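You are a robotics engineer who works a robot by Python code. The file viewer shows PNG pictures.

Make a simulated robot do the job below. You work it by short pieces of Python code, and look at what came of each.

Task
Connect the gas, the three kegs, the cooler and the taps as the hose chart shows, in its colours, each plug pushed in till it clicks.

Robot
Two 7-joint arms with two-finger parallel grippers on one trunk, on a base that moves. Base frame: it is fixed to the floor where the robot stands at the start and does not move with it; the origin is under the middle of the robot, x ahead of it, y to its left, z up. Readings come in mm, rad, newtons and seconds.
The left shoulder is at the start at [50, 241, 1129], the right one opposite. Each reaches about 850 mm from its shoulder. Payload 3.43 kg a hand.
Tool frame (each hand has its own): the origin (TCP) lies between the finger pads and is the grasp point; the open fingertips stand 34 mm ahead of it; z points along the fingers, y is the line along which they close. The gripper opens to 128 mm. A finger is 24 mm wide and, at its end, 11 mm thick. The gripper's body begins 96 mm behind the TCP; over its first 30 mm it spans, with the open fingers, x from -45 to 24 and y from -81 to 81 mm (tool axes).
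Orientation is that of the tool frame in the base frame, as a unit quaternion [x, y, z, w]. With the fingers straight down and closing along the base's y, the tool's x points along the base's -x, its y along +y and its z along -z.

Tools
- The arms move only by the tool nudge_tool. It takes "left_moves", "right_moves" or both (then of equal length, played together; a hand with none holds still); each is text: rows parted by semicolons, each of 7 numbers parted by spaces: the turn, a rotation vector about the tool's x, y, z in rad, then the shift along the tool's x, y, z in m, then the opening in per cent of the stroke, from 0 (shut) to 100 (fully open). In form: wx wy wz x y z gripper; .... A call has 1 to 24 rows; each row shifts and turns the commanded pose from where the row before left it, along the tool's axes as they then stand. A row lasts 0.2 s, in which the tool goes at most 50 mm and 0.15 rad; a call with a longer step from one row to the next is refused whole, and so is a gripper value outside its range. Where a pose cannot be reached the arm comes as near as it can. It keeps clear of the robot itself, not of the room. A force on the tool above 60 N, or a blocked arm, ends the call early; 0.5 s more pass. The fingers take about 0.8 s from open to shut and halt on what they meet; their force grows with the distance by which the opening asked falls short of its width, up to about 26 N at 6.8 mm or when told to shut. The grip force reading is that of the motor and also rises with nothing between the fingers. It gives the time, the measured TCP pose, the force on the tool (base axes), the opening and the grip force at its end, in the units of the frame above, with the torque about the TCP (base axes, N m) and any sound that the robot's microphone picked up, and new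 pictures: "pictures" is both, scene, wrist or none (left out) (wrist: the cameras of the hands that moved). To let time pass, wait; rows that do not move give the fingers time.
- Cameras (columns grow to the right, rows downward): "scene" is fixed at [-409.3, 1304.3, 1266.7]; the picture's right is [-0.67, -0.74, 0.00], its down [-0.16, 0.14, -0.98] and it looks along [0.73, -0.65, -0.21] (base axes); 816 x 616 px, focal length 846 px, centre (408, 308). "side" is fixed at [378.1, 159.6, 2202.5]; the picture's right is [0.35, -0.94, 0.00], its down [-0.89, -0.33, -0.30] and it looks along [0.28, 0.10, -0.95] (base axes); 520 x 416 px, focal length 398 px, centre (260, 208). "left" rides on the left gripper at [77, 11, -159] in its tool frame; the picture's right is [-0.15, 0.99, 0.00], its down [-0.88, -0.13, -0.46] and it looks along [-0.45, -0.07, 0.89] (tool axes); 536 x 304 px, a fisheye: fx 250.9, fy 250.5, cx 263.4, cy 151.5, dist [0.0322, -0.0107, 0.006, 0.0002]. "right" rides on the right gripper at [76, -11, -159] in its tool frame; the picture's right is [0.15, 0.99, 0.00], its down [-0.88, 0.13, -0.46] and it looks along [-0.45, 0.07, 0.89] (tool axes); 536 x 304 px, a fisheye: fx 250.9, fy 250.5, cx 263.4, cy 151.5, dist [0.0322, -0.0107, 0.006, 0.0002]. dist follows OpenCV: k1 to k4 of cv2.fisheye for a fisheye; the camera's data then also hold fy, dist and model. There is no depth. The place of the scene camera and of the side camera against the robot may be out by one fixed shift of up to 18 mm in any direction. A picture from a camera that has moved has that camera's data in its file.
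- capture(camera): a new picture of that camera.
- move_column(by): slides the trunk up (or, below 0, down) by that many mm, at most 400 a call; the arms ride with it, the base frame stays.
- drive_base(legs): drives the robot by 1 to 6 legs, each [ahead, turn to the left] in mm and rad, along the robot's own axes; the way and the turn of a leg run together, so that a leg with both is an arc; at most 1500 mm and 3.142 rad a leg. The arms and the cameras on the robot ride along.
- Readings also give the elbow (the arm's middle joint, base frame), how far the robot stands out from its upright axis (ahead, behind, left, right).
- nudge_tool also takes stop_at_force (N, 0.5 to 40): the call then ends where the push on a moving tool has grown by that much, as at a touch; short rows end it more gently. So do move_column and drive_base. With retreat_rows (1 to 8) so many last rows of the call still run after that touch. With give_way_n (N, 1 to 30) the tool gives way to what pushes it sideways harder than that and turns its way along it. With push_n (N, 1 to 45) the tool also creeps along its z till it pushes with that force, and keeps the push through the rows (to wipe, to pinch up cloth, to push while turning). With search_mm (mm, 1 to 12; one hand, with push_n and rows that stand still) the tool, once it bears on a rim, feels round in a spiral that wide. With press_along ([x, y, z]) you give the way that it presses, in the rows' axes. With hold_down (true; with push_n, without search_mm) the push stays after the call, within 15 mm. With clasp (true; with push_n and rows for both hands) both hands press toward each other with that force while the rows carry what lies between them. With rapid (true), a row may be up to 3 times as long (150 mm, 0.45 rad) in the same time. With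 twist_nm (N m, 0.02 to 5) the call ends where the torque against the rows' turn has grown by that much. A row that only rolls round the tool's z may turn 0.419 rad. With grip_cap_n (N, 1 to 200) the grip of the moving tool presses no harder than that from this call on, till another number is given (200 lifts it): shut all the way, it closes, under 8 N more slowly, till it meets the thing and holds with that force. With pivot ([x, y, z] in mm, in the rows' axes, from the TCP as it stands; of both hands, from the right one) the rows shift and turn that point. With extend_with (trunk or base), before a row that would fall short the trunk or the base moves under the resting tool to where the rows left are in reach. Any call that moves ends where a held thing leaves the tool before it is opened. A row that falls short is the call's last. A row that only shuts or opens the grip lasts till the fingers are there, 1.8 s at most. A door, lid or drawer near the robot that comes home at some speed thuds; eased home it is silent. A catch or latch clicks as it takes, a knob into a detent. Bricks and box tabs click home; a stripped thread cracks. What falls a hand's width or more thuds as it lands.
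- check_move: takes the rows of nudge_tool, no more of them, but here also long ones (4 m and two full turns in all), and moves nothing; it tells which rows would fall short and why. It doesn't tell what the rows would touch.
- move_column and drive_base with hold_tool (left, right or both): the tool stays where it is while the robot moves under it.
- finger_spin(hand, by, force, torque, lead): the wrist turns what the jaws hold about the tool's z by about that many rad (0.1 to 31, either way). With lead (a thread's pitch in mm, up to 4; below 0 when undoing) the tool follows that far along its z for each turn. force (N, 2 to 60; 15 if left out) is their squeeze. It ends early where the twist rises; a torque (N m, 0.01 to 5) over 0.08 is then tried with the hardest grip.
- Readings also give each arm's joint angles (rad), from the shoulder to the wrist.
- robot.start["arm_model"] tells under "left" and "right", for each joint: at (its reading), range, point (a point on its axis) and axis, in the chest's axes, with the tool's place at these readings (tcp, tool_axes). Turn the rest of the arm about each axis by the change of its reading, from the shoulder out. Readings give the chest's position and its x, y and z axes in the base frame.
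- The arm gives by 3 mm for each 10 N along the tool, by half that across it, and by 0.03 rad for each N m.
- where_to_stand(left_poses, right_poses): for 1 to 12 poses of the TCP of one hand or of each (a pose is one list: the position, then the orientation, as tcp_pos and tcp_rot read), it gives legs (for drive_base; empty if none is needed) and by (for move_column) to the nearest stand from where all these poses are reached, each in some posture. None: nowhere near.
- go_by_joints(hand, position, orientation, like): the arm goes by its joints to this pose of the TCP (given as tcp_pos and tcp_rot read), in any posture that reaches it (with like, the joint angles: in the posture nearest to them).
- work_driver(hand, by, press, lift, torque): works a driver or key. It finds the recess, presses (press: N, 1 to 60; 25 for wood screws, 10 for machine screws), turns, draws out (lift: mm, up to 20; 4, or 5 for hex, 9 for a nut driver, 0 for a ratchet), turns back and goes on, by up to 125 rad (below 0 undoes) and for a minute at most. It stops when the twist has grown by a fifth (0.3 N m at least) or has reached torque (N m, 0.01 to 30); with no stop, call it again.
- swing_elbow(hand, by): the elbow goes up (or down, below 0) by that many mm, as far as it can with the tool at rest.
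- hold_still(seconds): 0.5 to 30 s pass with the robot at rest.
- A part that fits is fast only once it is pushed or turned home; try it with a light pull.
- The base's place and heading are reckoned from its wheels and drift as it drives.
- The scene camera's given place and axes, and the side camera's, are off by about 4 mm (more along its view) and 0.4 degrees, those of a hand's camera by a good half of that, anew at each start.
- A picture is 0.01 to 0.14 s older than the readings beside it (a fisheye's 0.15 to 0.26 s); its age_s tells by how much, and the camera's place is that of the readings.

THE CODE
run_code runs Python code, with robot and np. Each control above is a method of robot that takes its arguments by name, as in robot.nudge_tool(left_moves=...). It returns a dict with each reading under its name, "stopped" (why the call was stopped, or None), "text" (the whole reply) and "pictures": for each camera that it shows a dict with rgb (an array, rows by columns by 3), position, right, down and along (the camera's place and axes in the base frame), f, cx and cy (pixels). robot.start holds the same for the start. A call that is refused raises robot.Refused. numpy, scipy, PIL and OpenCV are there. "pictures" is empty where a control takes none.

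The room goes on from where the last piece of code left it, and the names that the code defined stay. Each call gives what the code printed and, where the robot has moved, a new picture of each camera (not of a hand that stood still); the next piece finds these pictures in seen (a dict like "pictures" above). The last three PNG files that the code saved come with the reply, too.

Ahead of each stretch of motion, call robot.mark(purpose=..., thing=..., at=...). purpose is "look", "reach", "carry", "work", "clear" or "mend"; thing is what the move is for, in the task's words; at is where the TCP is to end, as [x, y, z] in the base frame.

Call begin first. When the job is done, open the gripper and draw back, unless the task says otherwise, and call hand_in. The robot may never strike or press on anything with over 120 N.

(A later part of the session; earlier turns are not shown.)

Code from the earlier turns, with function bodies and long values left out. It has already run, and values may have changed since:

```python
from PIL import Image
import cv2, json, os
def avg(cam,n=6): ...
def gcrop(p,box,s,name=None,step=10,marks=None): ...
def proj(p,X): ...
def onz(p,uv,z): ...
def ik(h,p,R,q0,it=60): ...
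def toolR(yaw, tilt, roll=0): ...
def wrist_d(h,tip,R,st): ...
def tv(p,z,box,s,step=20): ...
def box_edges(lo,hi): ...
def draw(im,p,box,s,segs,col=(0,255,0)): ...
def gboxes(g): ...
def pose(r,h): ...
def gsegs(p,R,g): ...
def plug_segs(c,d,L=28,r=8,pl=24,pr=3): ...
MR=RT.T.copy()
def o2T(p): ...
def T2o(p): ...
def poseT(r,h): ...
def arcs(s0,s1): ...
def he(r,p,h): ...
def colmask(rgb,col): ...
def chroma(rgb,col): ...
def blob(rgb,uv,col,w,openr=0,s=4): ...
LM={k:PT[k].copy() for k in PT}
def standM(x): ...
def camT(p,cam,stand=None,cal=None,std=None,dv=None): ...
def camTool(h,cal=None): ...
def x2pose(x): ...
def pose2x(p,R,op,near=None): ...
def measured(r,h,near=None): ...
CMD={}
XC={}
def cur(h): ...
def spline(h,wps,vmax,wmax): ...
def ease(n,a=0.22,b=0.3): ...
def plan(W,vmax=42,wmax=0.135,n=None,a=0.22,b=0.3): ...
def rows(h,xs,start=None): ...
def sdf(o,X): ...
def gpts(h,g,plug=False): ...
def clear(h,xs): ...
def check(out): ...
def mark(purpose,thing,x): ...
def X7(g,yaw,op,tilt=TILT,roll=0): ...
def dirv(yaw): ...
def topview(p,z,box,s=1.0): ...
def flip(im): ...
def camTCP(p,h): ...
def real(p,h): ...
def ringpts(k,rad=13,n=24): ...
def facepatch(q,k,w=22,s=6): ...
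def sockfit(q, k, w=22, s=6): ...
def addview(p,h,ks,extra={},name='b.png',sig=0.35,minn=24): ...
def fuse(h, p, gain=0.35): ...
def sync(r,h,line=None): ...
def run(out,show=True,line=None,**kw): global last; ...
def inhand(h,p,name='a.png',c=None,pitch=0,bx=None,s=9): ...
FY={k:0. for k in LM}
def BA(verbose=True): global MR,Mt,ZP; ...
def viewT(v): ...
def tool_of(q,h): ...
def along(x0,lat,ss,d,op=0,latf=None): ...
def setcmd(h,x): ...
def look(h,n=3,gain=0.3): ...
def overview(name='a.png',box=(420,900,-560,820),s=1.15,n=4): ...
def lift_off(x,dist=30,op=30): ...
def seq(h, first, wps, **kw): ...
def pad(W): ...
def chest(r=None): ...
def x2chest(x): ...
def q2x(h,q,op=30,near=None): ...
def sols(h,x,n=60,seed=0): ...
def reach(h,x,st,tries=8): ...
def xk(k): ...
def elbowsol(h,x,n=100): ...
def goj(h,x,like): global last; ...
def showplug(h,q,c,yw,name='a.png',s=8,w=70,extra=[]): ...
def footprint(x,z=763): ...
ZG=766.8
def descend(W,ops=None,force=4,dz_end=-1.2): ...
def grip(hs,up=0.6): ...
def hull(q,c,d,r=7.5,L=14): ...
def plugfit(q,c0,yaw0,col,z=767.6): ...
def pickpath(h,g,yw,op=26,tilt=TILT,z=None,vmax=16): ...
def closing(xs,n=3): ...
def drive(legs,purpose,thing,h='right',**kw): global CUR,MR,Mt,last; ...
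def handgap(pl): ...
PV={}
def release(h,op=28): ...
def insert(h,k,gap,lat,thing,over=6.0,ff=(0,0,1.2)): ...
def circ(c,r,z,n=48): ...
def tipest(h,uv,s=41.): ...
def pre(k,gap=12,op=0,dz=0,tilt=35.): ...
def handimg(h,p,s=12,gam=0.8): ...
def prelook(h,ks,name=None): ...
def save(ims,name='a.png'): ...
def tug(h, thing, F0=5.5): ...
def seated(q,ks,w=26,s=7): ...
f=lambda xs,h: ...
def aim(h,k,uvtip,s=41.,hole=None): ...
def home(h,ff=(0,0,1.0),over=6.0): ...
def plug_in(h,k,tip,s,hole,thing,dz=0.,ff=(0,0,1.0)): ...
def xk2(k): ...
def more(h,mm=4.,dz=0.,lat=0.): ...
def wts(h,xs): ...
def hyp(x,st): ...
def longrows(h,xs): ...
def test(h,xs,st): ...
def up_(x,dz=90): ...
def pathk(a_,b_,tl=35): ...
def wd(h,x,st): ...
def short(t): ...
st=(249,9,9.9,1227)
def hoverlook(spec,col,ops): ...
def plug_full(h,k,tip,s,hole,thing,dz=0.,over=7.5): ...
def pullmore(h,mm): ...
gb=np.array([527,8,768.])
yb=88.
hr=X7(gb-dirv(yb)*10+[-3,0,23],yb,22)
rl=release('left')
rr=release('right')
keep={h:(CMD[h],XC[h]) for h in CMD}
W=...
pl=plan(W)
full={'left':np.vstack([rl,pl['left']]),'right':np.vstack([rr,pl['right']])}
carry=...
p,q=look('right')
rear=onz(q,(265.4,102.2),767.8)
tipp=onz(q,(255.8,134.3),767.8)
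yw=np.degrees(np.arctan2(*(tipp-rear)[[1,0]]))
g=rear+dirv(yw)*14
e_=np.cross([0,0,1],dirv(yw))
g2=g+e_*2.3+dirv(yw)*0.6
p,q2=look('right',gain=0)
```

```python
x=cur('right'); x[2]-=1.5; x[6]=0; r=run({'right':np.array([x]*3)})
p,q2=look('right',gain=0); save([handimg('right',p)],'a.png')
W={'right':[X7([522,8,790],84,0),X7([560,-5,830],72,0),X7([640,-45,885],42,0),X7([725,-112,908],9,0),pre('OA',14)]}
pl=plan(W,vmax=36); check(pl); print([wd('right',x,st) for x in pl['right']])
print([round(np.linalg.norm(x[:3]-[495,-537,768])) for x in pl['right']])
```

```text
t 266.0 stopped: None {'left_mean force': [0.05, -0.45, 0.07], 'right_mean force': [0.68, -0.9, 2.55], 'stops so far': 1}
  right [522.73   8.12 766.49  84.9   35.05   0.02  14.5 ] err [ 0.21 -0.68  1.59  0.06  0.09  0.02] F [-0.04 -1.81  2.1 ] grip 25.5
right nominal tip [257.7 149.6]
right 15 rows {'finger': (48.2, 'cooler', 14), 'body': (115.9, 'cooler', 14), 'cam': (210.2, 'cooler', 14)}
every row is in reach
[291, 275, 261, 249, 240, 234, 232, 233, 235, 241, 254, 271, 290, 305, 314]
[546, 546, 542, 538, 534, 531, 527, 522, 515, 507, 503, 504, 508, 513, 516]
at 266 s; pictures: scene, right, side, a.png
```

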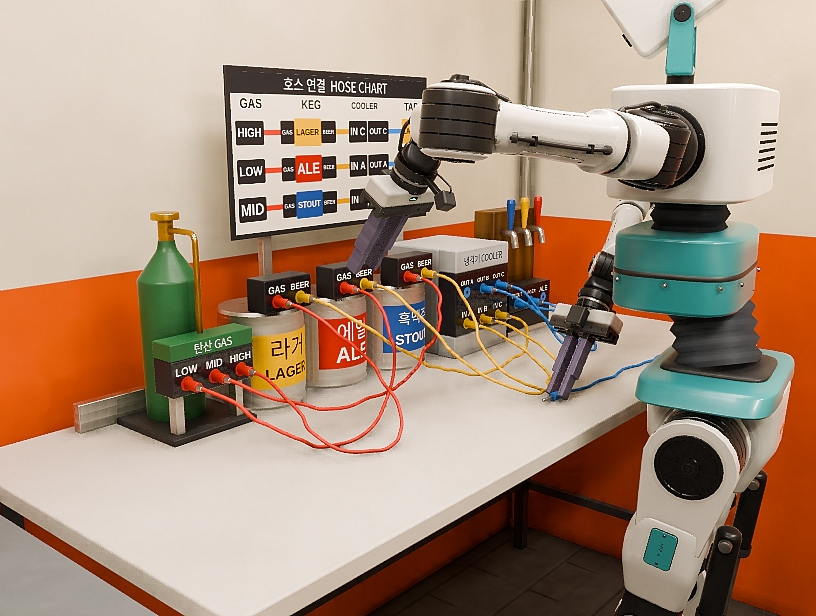

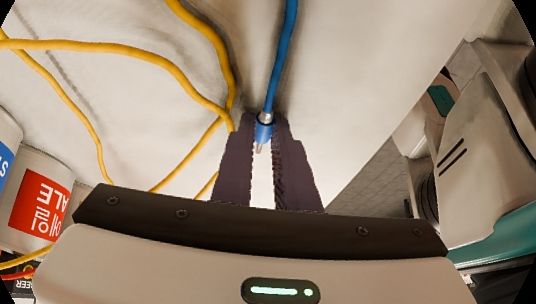

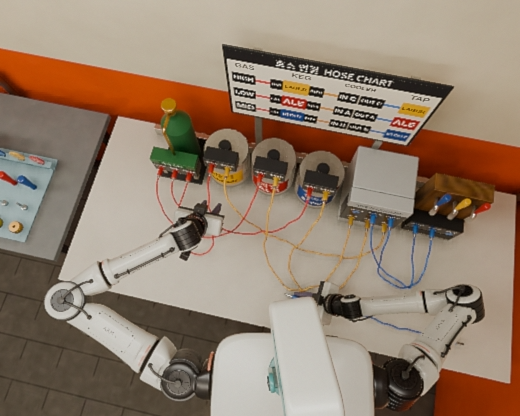

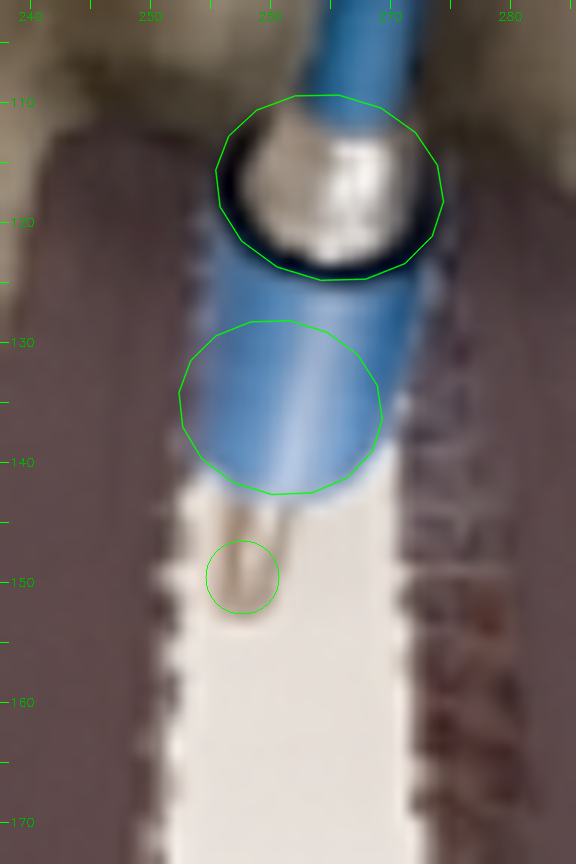

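```python
mark('carry','blue hose for OUT A to ALE tap',pl['right'][-1]); r=run(pl)
ir=prelook('right',['OA']); BA(); save([ir],'a.png'); print(proj(viewT(PV['right']),LM['OA'])[0])
```

```text
t 269.5 stopped: None {'stops so far': 1}
  right [ 776.01 -124.32  904.48    0.24   35.03    0.13   14.5 ] err [-0.23  2.    0.5   0.24  0.03  0.13] F [ 0.69 -0.09 -0.8 ] grip 25.9
  OA (array([-1.16,  0.7 ]), np.float64(12.12), 31)
right nominal tip [257.7 149.6]
cost 80.6 n 864 ZP 769.1 dv [-0.17  0.71 -0.29  0.25  0.31  0.54]
left [ 0.99 -0.73 -1.4  -2.05  0.23 -3.86]
right [-0.52  0.48 -0.47 -1.99  3.45  0.69]
{0: array([0., 0., 0.]), 1: array([-3.15, -1.  ,  0.11]), 2: array([ 0.,  0., -0.]), 3: array([-4.28, -1.79, -3.4 ]), 4: array([-4.03, -1.11, -3.33]), 5: array([-3.52, -1.98, -1.41])}
[253.97 157.35]
at 269 s; pictures: scene, right, side, a.png
```

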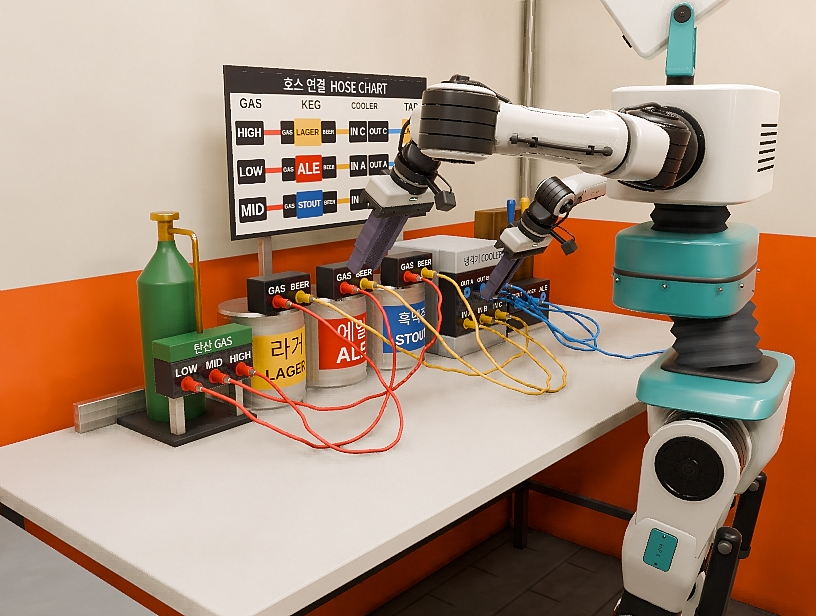

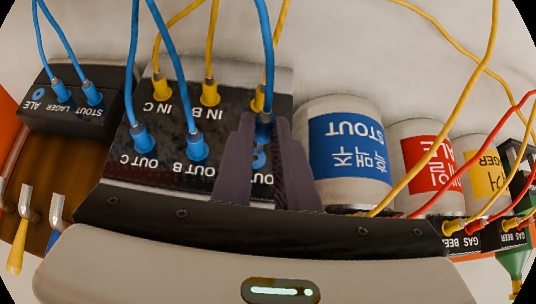

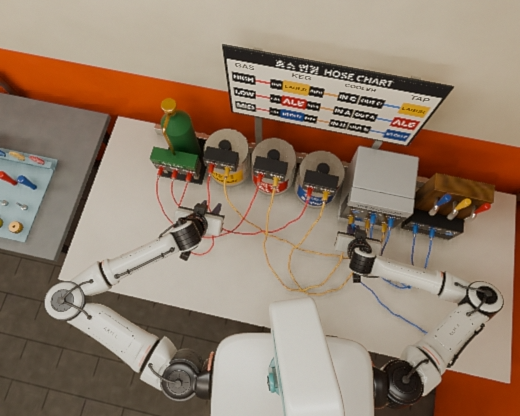

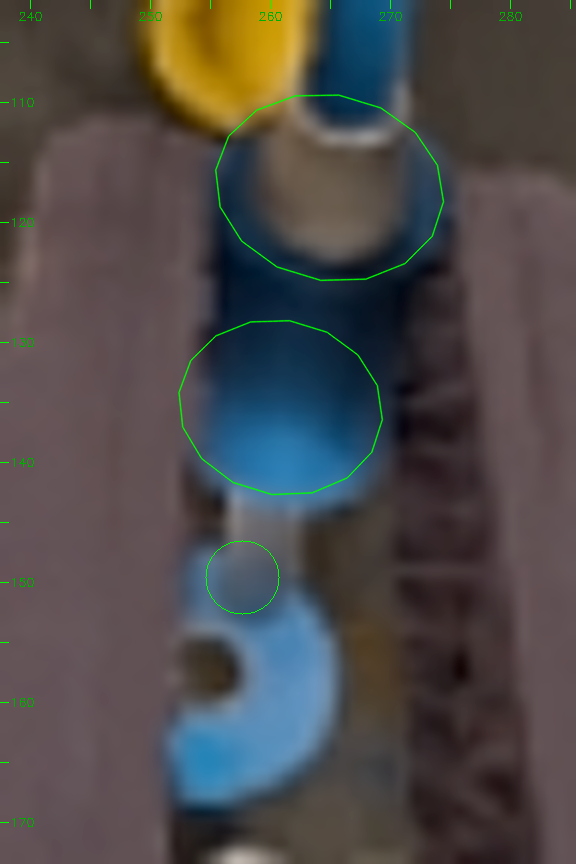

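```python
r=plug_full('right','OA',(258.5,150.3),41.7,(254.4,157.3),'blue hose plug into OUT A',dz=0.3,over=7.5)
F=(MR@np.array(r['right_ft_force']))[0]
if r.get('right_mean force') and F<2.5: r=pullmore('right',2.0)
a,b=overview('a.png',box=(400,860,-680,0),s=1.6,n=6)
Image.fromarray(gcrop(b,(540,290,700,390),8,step=10)).save('b.png')
```

```text
right OA tip (ahead,left,up) [41.7   0.89  0.27] gap 14.3 fix [ 0.   -2.67 -0.41] socket px [253.97 157.35] (254.4, 157.3)
t 271.0 stopped: None {'stops so far': 1}
  right [ 798.74 -127.59  903.96    0.45   34.67    0.19   14.5 ] err [-0.25  0.73 -0.13  0.44 -0.33  0.18] F [ 0.36  1.87 -1.9 ] grip 26.4
t 272.8 stopped: None {'heard': 'snap', 'stops so far': 1}
  right [ 820.65 -127.23  904.43    0.27   33.93    0.06   14.4 ] err [-6.84  1.1  -0.37  0.26 -1.07  0.04] F [-13.96   2.01   0.3 ] grip 26.1
t 273.9 stopped: None {'left_mean force': [-0.49, -0.46, -0.43], 'right_mean force': [2.54, 3.81, -3.96], 'stops so far': 1}
  right [ 820.19 -127.19  902.96    0.45   34.67    0.19   14.4 ] err [ 2.23  1.13 -1.13  0.44 -0.33  0.18] F [ 3.41  2.76 -4.  ] grip 26.0
at 274 s; pictures: scene, right, side, a.png, b.png
```

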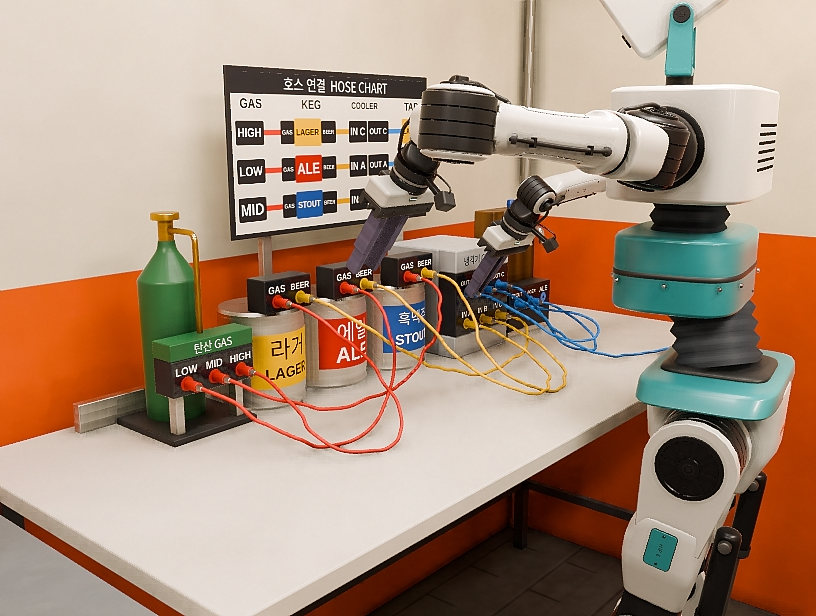

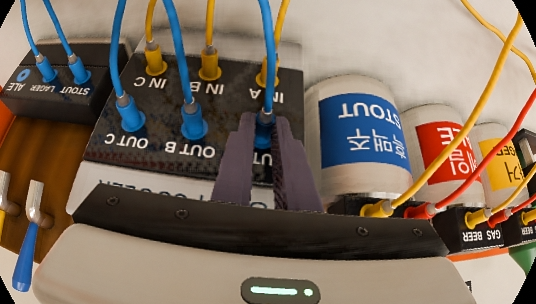

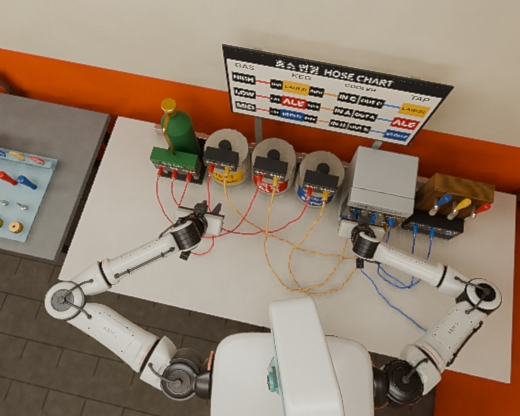

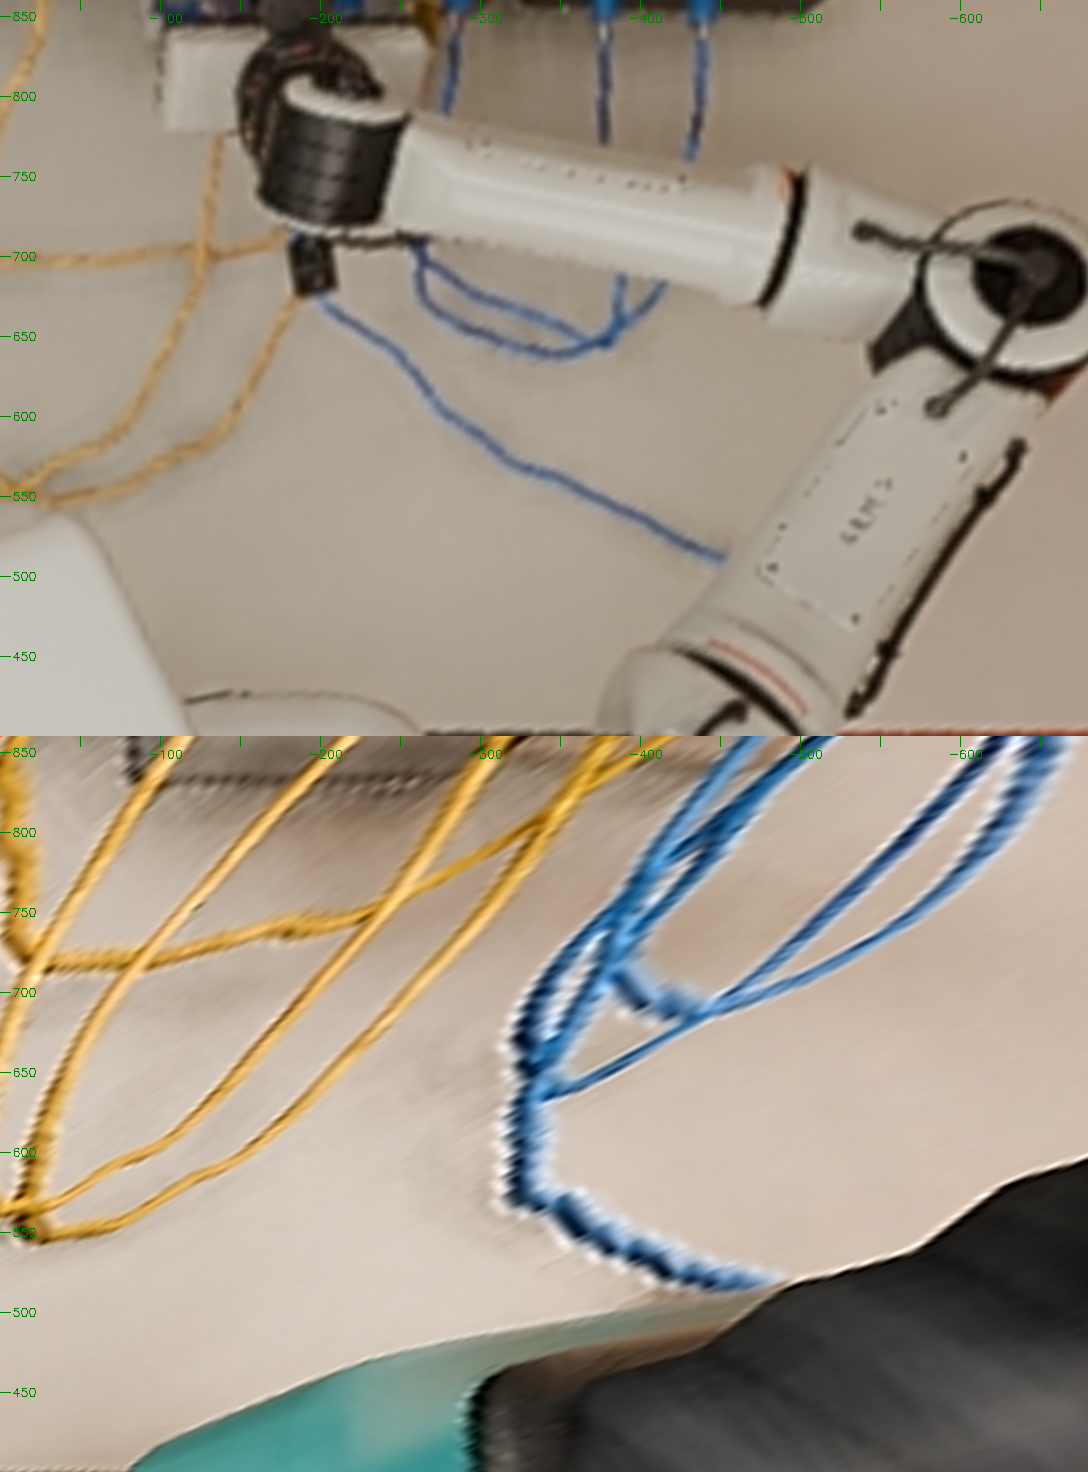

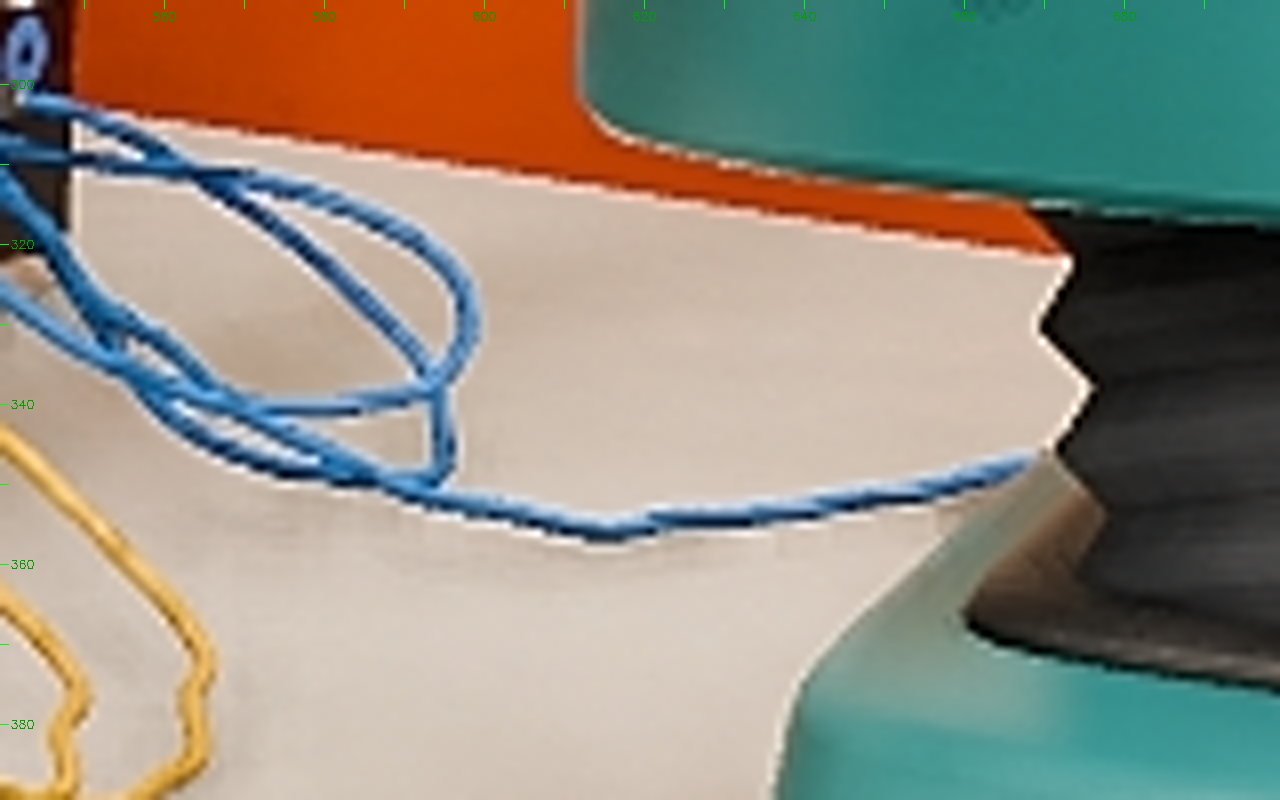

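```python
gr=np.array([499,-487,768.]); yr=-106.
hr=X7(gr-dirv(yr)*14+[0,0,28],yr,28)
rr=release('right')
L=seq('right',rr,[lift_off(rr[-1],34,28),X7([745,-235,940],-22,28),X7([650,-395,868],-65,28),X7([540,-455,820],-96,28),hr])
check({'right':L}); print([wd('right',x,st) for x in L])
t=robot.check_move(right_moves=rows('right',L[:24])[0])['text']
if 'every row' in t:
    mark('clear','blue hose plug in OUT A',L[1]); run({'right':L[:2]})
    mark('reach','blue hose for OUT A to ALE tap',L[-1]); r=run({'right':L[2:]})
    p,q=look('right'); Image.fromarray(tv(q,767.8,(440,560,-560,-420),7,10)).save('b.png')
    showplug('right',q,gr,yr,name='a.png',w=50,s=10)
```

```text
right 24 rows {'finger': (6.5, 'cooler', 0), 'body': (75.9, 'cooler', 0), 'cam': (168.8, 'cooler', 0)}
every row is in reach
[351, 351, 341, 329, 317, 302, 286, 275, 267, 263, 263, 267, 272, 279, 284, 286, 288, 289, 292, 296, 301, 306, 309, 312]
t 276.1 stopped: None {'left_mean force': [0.0, -0.13, 0.01], 'right_mean force': [0.15, 0.33, -0.07], 'stops so far': 1}
  right [ 819.45 -125.63  906.51   -0.09   35.12   -0.03   28.3 ] err [ 1.5   2.7   2.42 -0.11  0.12 -0.05] F [-0.13  1.23 -0.8 ] grip 0.2
t 281.6 stopped: None {'stops so far': 1}
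  right [ 504.93 -473.13  795.54 -105.76   34.89    0.04   28.3 ] err [ 2.07  0.41 -0.46  0.24 -0.11  0.04] F [-0.49 -0.64 -0.5 ] grip 0.0
box (np.int64(213), np.int64(60), np.int64(313), np.int64(160)) scale 10
at 282 s; pictures: scene, right, side, b.png, a.png
```

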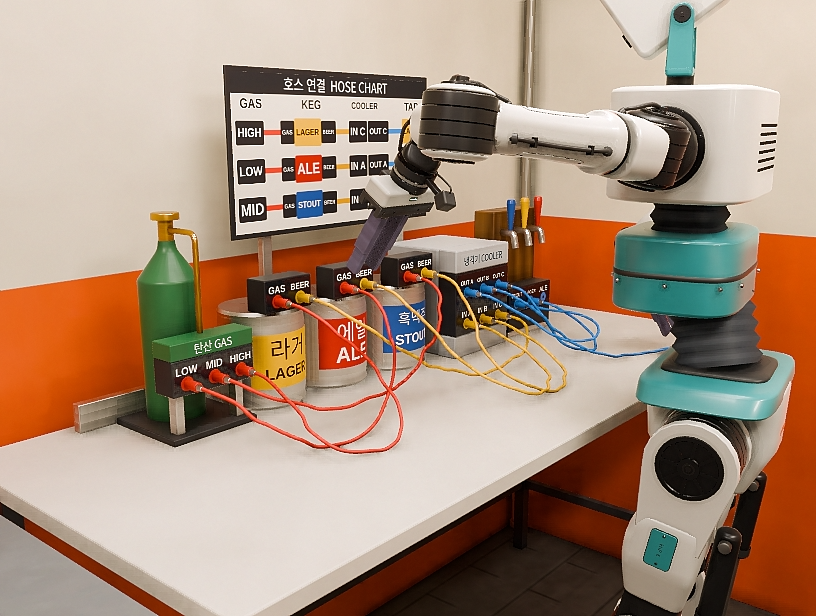

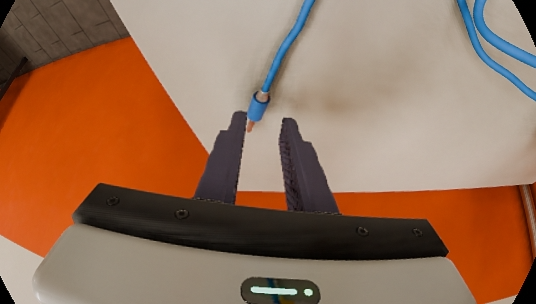

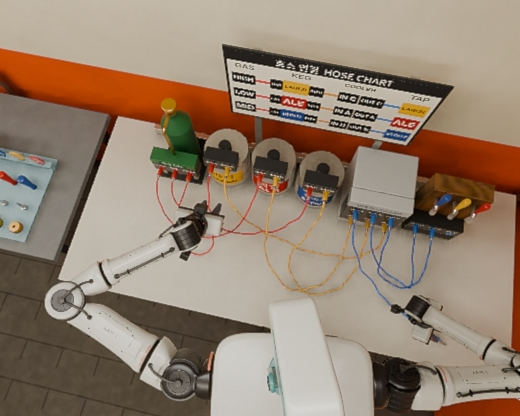

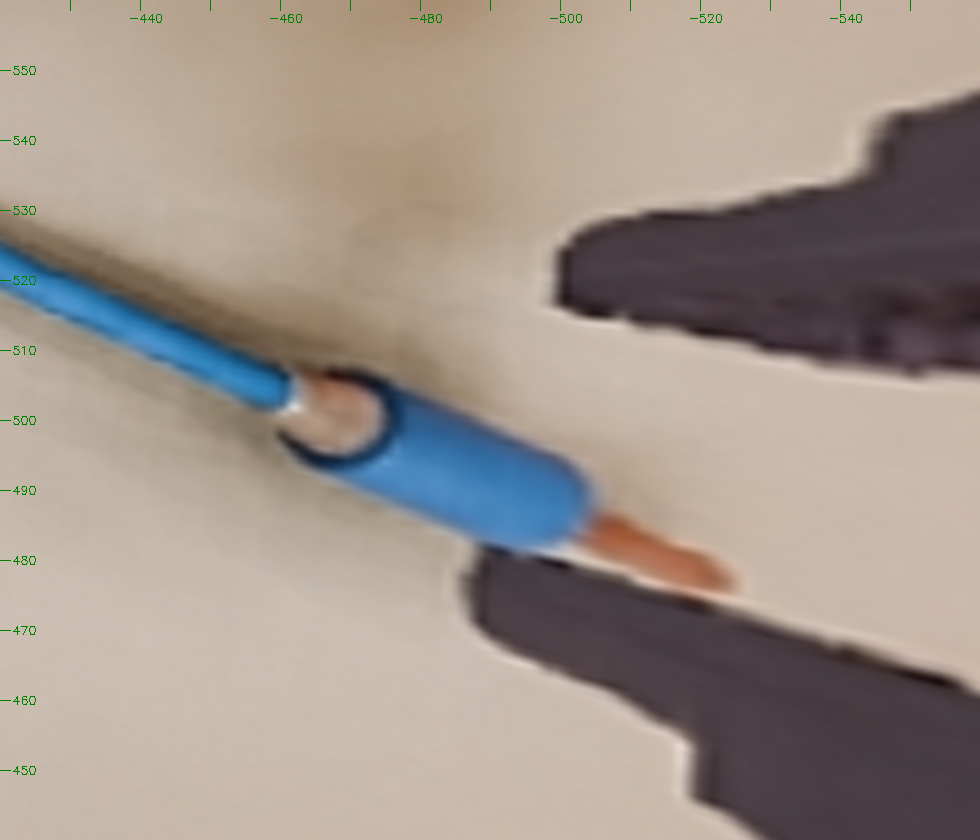

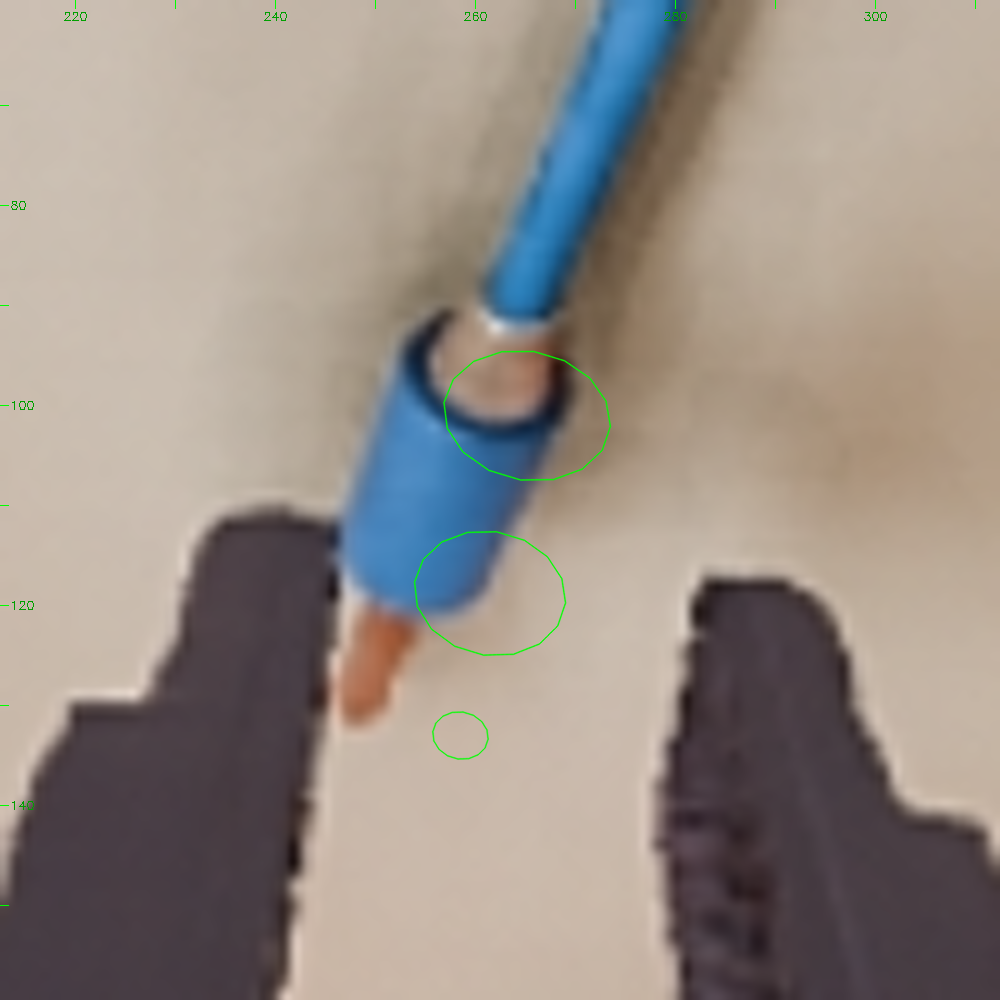

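```python
rear=onz(q,(261.2,96.8),767.8); tipp=onz(q,(248.6,129.8),767.8); print(rear,tipp,np.linalg.norm(tipp-rear))
yw=np.degrees(np.arctan2(*(tipp-rear)[[1,0]])); g=rear+dirv(yw)*14; print(g,yw)
g2=g+dirv(yw)*0.3; g2[2]=ZG; d_=dirv(yw)
xs=np.array([X7(g2-d_*a_+[0,0,b_]+np.array([c_,0,0]),yw+e,26) for a_,b_,c_,e in ((8,22,3,4),(5,14,0.5,1),(2.5,8.5,0,0),(0.5,4,0,0),(0,1.2,0,0),(0,-0.6,0,0),(0,-0.6,0,0))])
carry=[X7(g2+[4,0,25],yw+4,0),X7([590,-490,845],-70,0),X7([715,-475,862],-15,0),pre('TA',14),pre('TA',-34)]
t=robot.check_move(right_moves=longrows('right',list(xs)+carry))['text']; print(t)
if 'every row' in t:
    mark('reach','blue hose for OUT A to ALE tap',xs[-1]); r=run({'right':xs},stop_at_force=4,line=[0,0,1]); print(XC['right'])
    m=measured(r,'right',XC['right'])
    if m[2]<769.5:
        x=cur('right'); x[2]+=(-0.1 if r['stopped'] else np.clip(767.0-m[2],-1.5,0.3)); x[6]=0; r=run({'right':np.array([x]*3)})
    p,q2=look('right',gain=0); save([handimg('right',p)],'a.png')
```

```text
[ 500.13 -467.99  767.8 ] [ 478.05 -520.13  767.8 ] 56.6217664855128
[ 494.67 -480.88  767.8 ] -112.94776843715722
every row is in reach
t 283.5 stopped: None {'stops so far': 1}
  right [ 495.69 -481.24  766.6  -113.16   35.07   -0.09   26.7 ] err [ 1.14 -0.08  0.4  -0.21  0.07 -0.09] F [-0.04 -0.3   2.4 ] grip 0.1
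[ 494.55 -481.16  766.2  -112.95   35.      0.     26.  ]
t 284.7 stopped: None {'left_mean force': [-0.06, -0.04, -0.07], 'right_mean force': [-0.02, 0.78, 2.96], 'stops so far': 1}
  right [ 494.77 -480.61  766.5  -113.16   35.07   -0.09   14.8 ] err [ 0.22  0.55 -0.   -0.21  0.07 -0.09] F [0.82 1.6  3.  ] grip 25.8
right nominal tip [257.7 149.6]
at 285 s; pictures: scene, right, side, a.png
```

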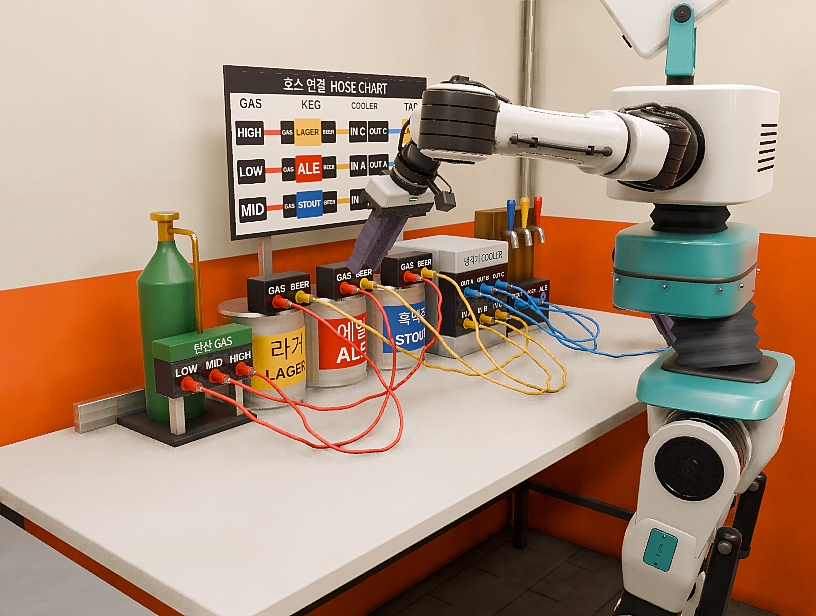

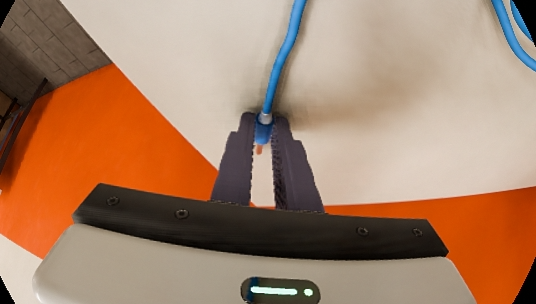

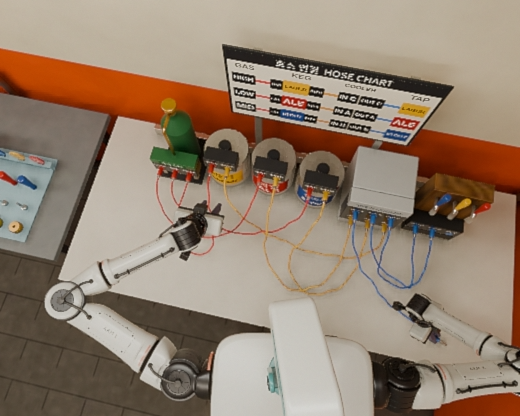

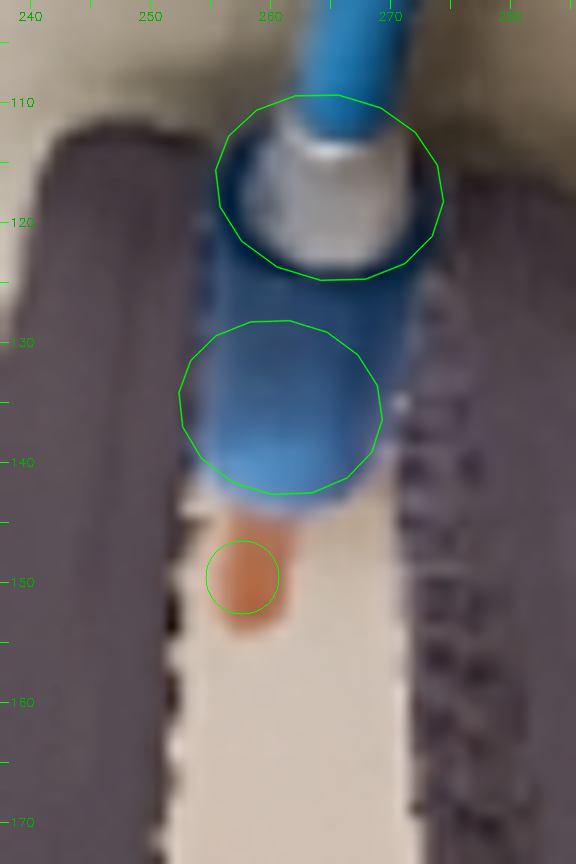

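```python
x=cur('right')
W={'right':[X7([505,-478,795],-108,0),X7([590,-485,865],-70,0),X7([700,-478,878],-20,0),X7([755,-470,848],-3,0),pre('TA',14)]}
pl=plan(W,vmax=36); check(pl); print(clear('right',[pre('TA',-30,op=28)]))
t=robot.check_move(right_moves=rows('right',pl['right'][:24])[0])['text']
if 'every row' in t:
    mark('carry','blue hose for OUT A to ALE tap',pl['right'][-1]); r=run(pl)
    ir=prelook('right',['TA']); BA(); save([ir],'a.png'); print(proj(viewT(PV['right']),LM['TA'])[0],LM['TA'],FY['TA'])
```

```text
right 19 rows {'finger': (44.6, 'tapbox', 18), 'body': (101.5, 'taps', 18), 'cam': (204.1, 'taps', 18)}
every row is in reach
{'finger': (0.4, 'tapbox', 0), 'body': (57.5, 'taps', 0), 'cam': (160.1, 'taps', 0)}
t 289.5 stopped: None {'stops so far': 1}
  right [ 791.11 -468.15  838.94   -1.4    35.2     0.02   14.7 ] err [ 0.59 -0.82 -0.29 -0.1   0.2   0.02] F [-0.97 -0.47 -0.6 ] grip 26.1
  TA (array([ 1.32, -0.13]), np.float64(11.75), 41)
right nominal tip [257.7 149.6]
cost 81.2 n 872 ZP 769.19 dv [ 0.03 -0.57  0.03 -0.21 -0.04 -0.44]
left [ 0.97 -0.73 -1.42 -2.04  0.18 -3.78]
right [-0.54  0.48 -0.41 -1.95  3.57  0.79]
{0: array([0., 0., 0.]), 1: array([-3.24, -0.96,  0.09]), 2: array([0., 0., 0.]), 3: array([-4.3 , -1.7 , -3.36]), 4: array([-4.09, -1.13, -3.29]), 5: array([-3.51, -2.21, -1.23])}
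[257.55 157.63] [ 848.11 -468.2   839.39] -1.3
at 290 s; pictures: scene, right, side, a.png
```

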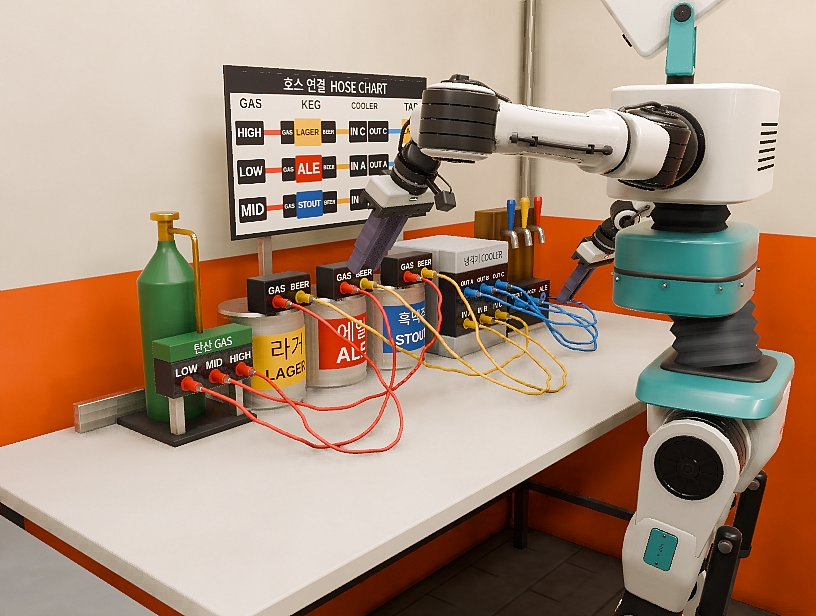

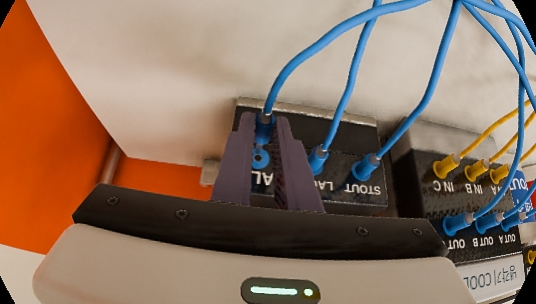

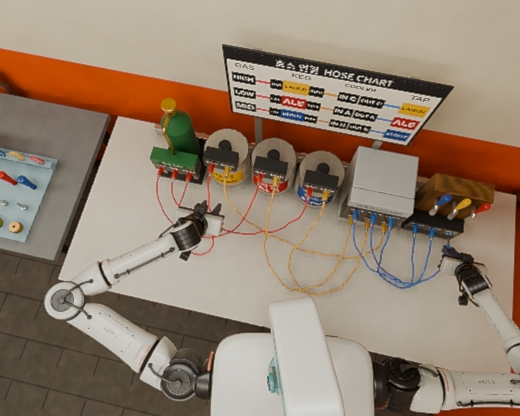

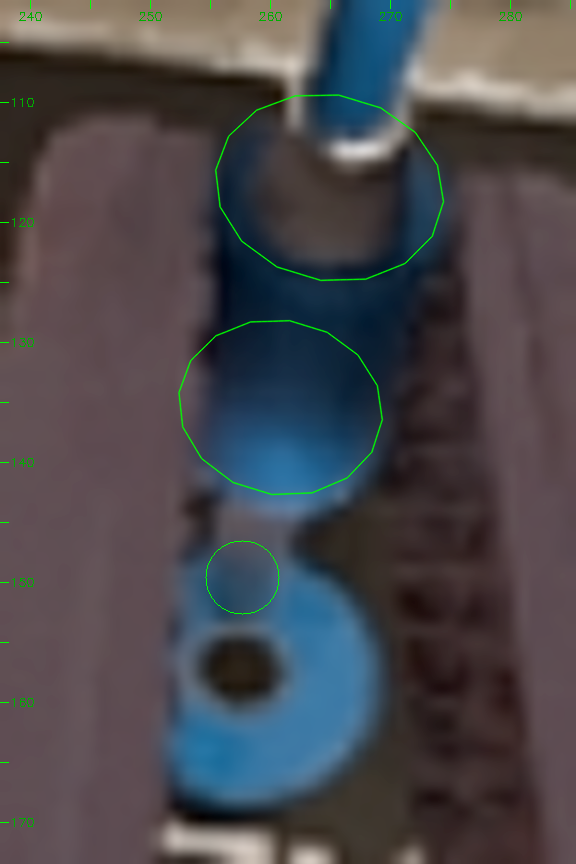

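```python
r=plug_full('right','TA',(257.8,151.1),42.2,(257.5,157.3),'blue hose plug into ALE tap',dz=0.3,over=7.5)
F=(MR@np.array(r['right_ft_force']))[0]
if r.get('right_mean force') and F<2.5: r=pullmore('right',2.0)
```

```text
right TA tip (ahead,left,up) [42.2   0.33  0.98] gap 12.3 fix [ 0.03  1.21 -0.7 ] socket px [257.55 157.63] (257.5, 157.3)
t 291.4 stopped: None {'stops so far': 1}
  right [ 811.5  -467.41  838.04   -1.28   35.2    -0.01   14.7 ] err [-0.38 -0.51 -0.58  0.04  0.17  0.  ] F [-0.27  0.24  0.4 ] grip 26.0
t 293.3 stopped: None {'heard': 'snap', 'stops so far': 1}
  right [ 834.82 -468.46  837.93   -1.31   34.25   -0.07   14.7 ] err [-5.56 -0.92 -1.39  0.01 -0.77 -0.05] F [-11.92  -0.09   3.2 ] grip 26.2
t 294.4 stopped: None {'left_mean force': [-0.31, -0.04, -0.07], 'right_mean force': [1.4, -0.94, -0.44], 'stops so far': 1}
  right [ 834.7  -468.55  837.62   -1.68   34.83   -0.11   14.7 ] err [ 2.41 -1.19 -1.01 -0.36 -0.19 -0.09] F [ 3.54 -1.39 -0.1 ] grip 26.0
at 294 s; pictures: scene, right, side
```

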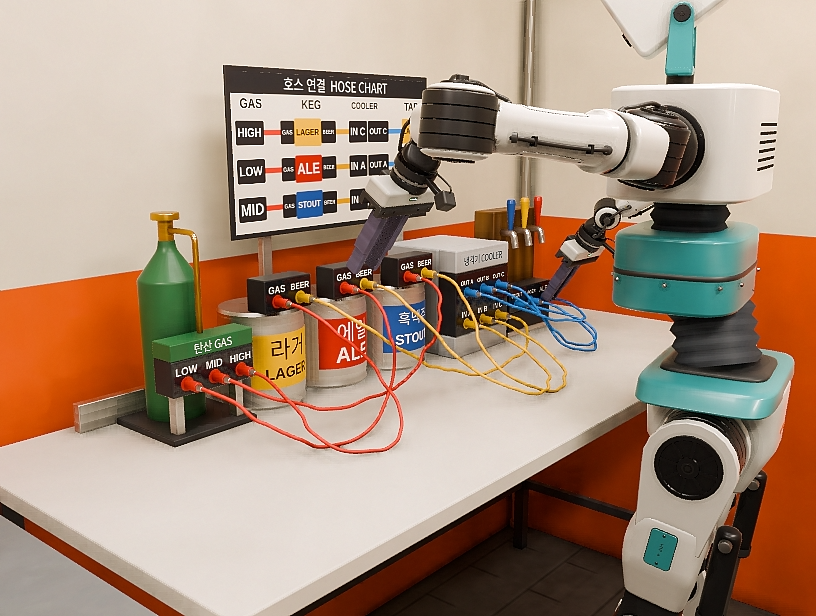

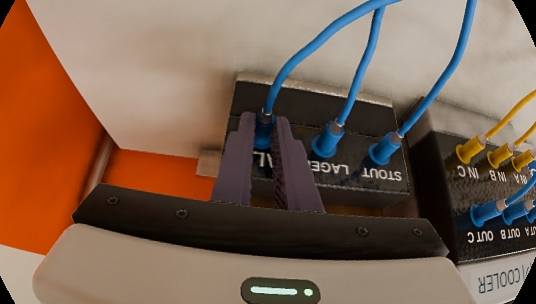

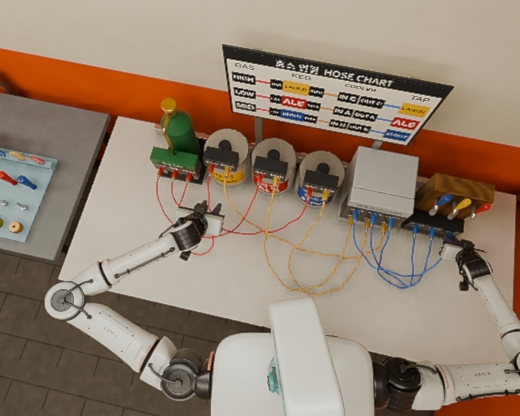

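```python
rr=release('right')
mark('clear','blue hose plug in ALE tap',rr[-1]); run({'right':rr})
W={'right':[lift_off(rr[-1],34,28),X7([745,-480,925],-2,45),X7([670,-490,950],-3,60)],
   'left':[X7([705,342,1030],0,38),X7([675,385,1025],0,48),X7([640,430,1015],0,60)]}
pl=plan(W,vmax=36); check(pl)
mark('clear','connected hoses',pl['right'][-1]); r=run(pl)
b=camT(avg('scene',6),'scene'); a=camT(avg('side',6),'side')
ql=look('left',gain=0)[1]; qr=look('right',gain=0)[1]
rows_=[np.hstack(seated(b,k_,w=16,s=8)) for k_ in (['LOW','MID','HIGH','LG','LB','AG'],['AB','SG','SB','OA','OB','OC'],['IA','IB','IC','TS','TL','TA'])]
Image.fromarray(np.vstack(rows_)).save('a.png')
Image.fromarray(gcrop(b,(140,50,620,470),3,step=0)).save('b.png')
Image.fromarray(np.vstack([cv2.resize(q_['rgb'].astype(np.uint8),None,fx=2.6,fy=2.6,interpolation=cv2.INTER_CUBIC)[::-1,::-1] for q_ in (ql,qr)])).save('c.png')
```

```text
t 295.4 stopped: None {'left_mean force': [-0.27, 0.01, -0.01], 'right_mean force': [1.22, -0.36, -0.33], 'stops so far': 1}
  right [ 832.58 -467.86  839.92   -1.68   34.83   -0.11   27.6 ] err [ 0.29 -0.5   1.29 -0.36 -0.19 -0.09] F [ 0.53  0.94 -0.2 ] grip 0.0
right 7 rows {'finger': (12.7, 'tapbox', 0), 'body': (69.8, 'taps', 0), 'cam': (172.3, 'taps', 0)}
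left 7 rows {'finger': (157.4, 'headL', 0), 'body': (255.8, 'pipe', 0), 'cam': (347.3, 'headL', 0)}
every row is in reach
t 297.6 stopped: None {'stops so far': 1}
  right [ 671.25 -491.37  949.79   -2.84   35.06    0.01   62.4 ] err [ 1.25 -1.37 -0.21  0.16  0.06  0.01] F [-0.21 -0.07  0.4 ] grip 0.1
  left [ 640.62  430.74 1015.56   -0.23   34.98   -0.09   63.1 ] err [ 0.62  0.74  0.56 -0.23 -0.02 -0.09] F [0.4  1.46 0.2 ] grip 0.0
at 298 s; pictures: scene, right, left, side, a.png, b.png, c.png
```

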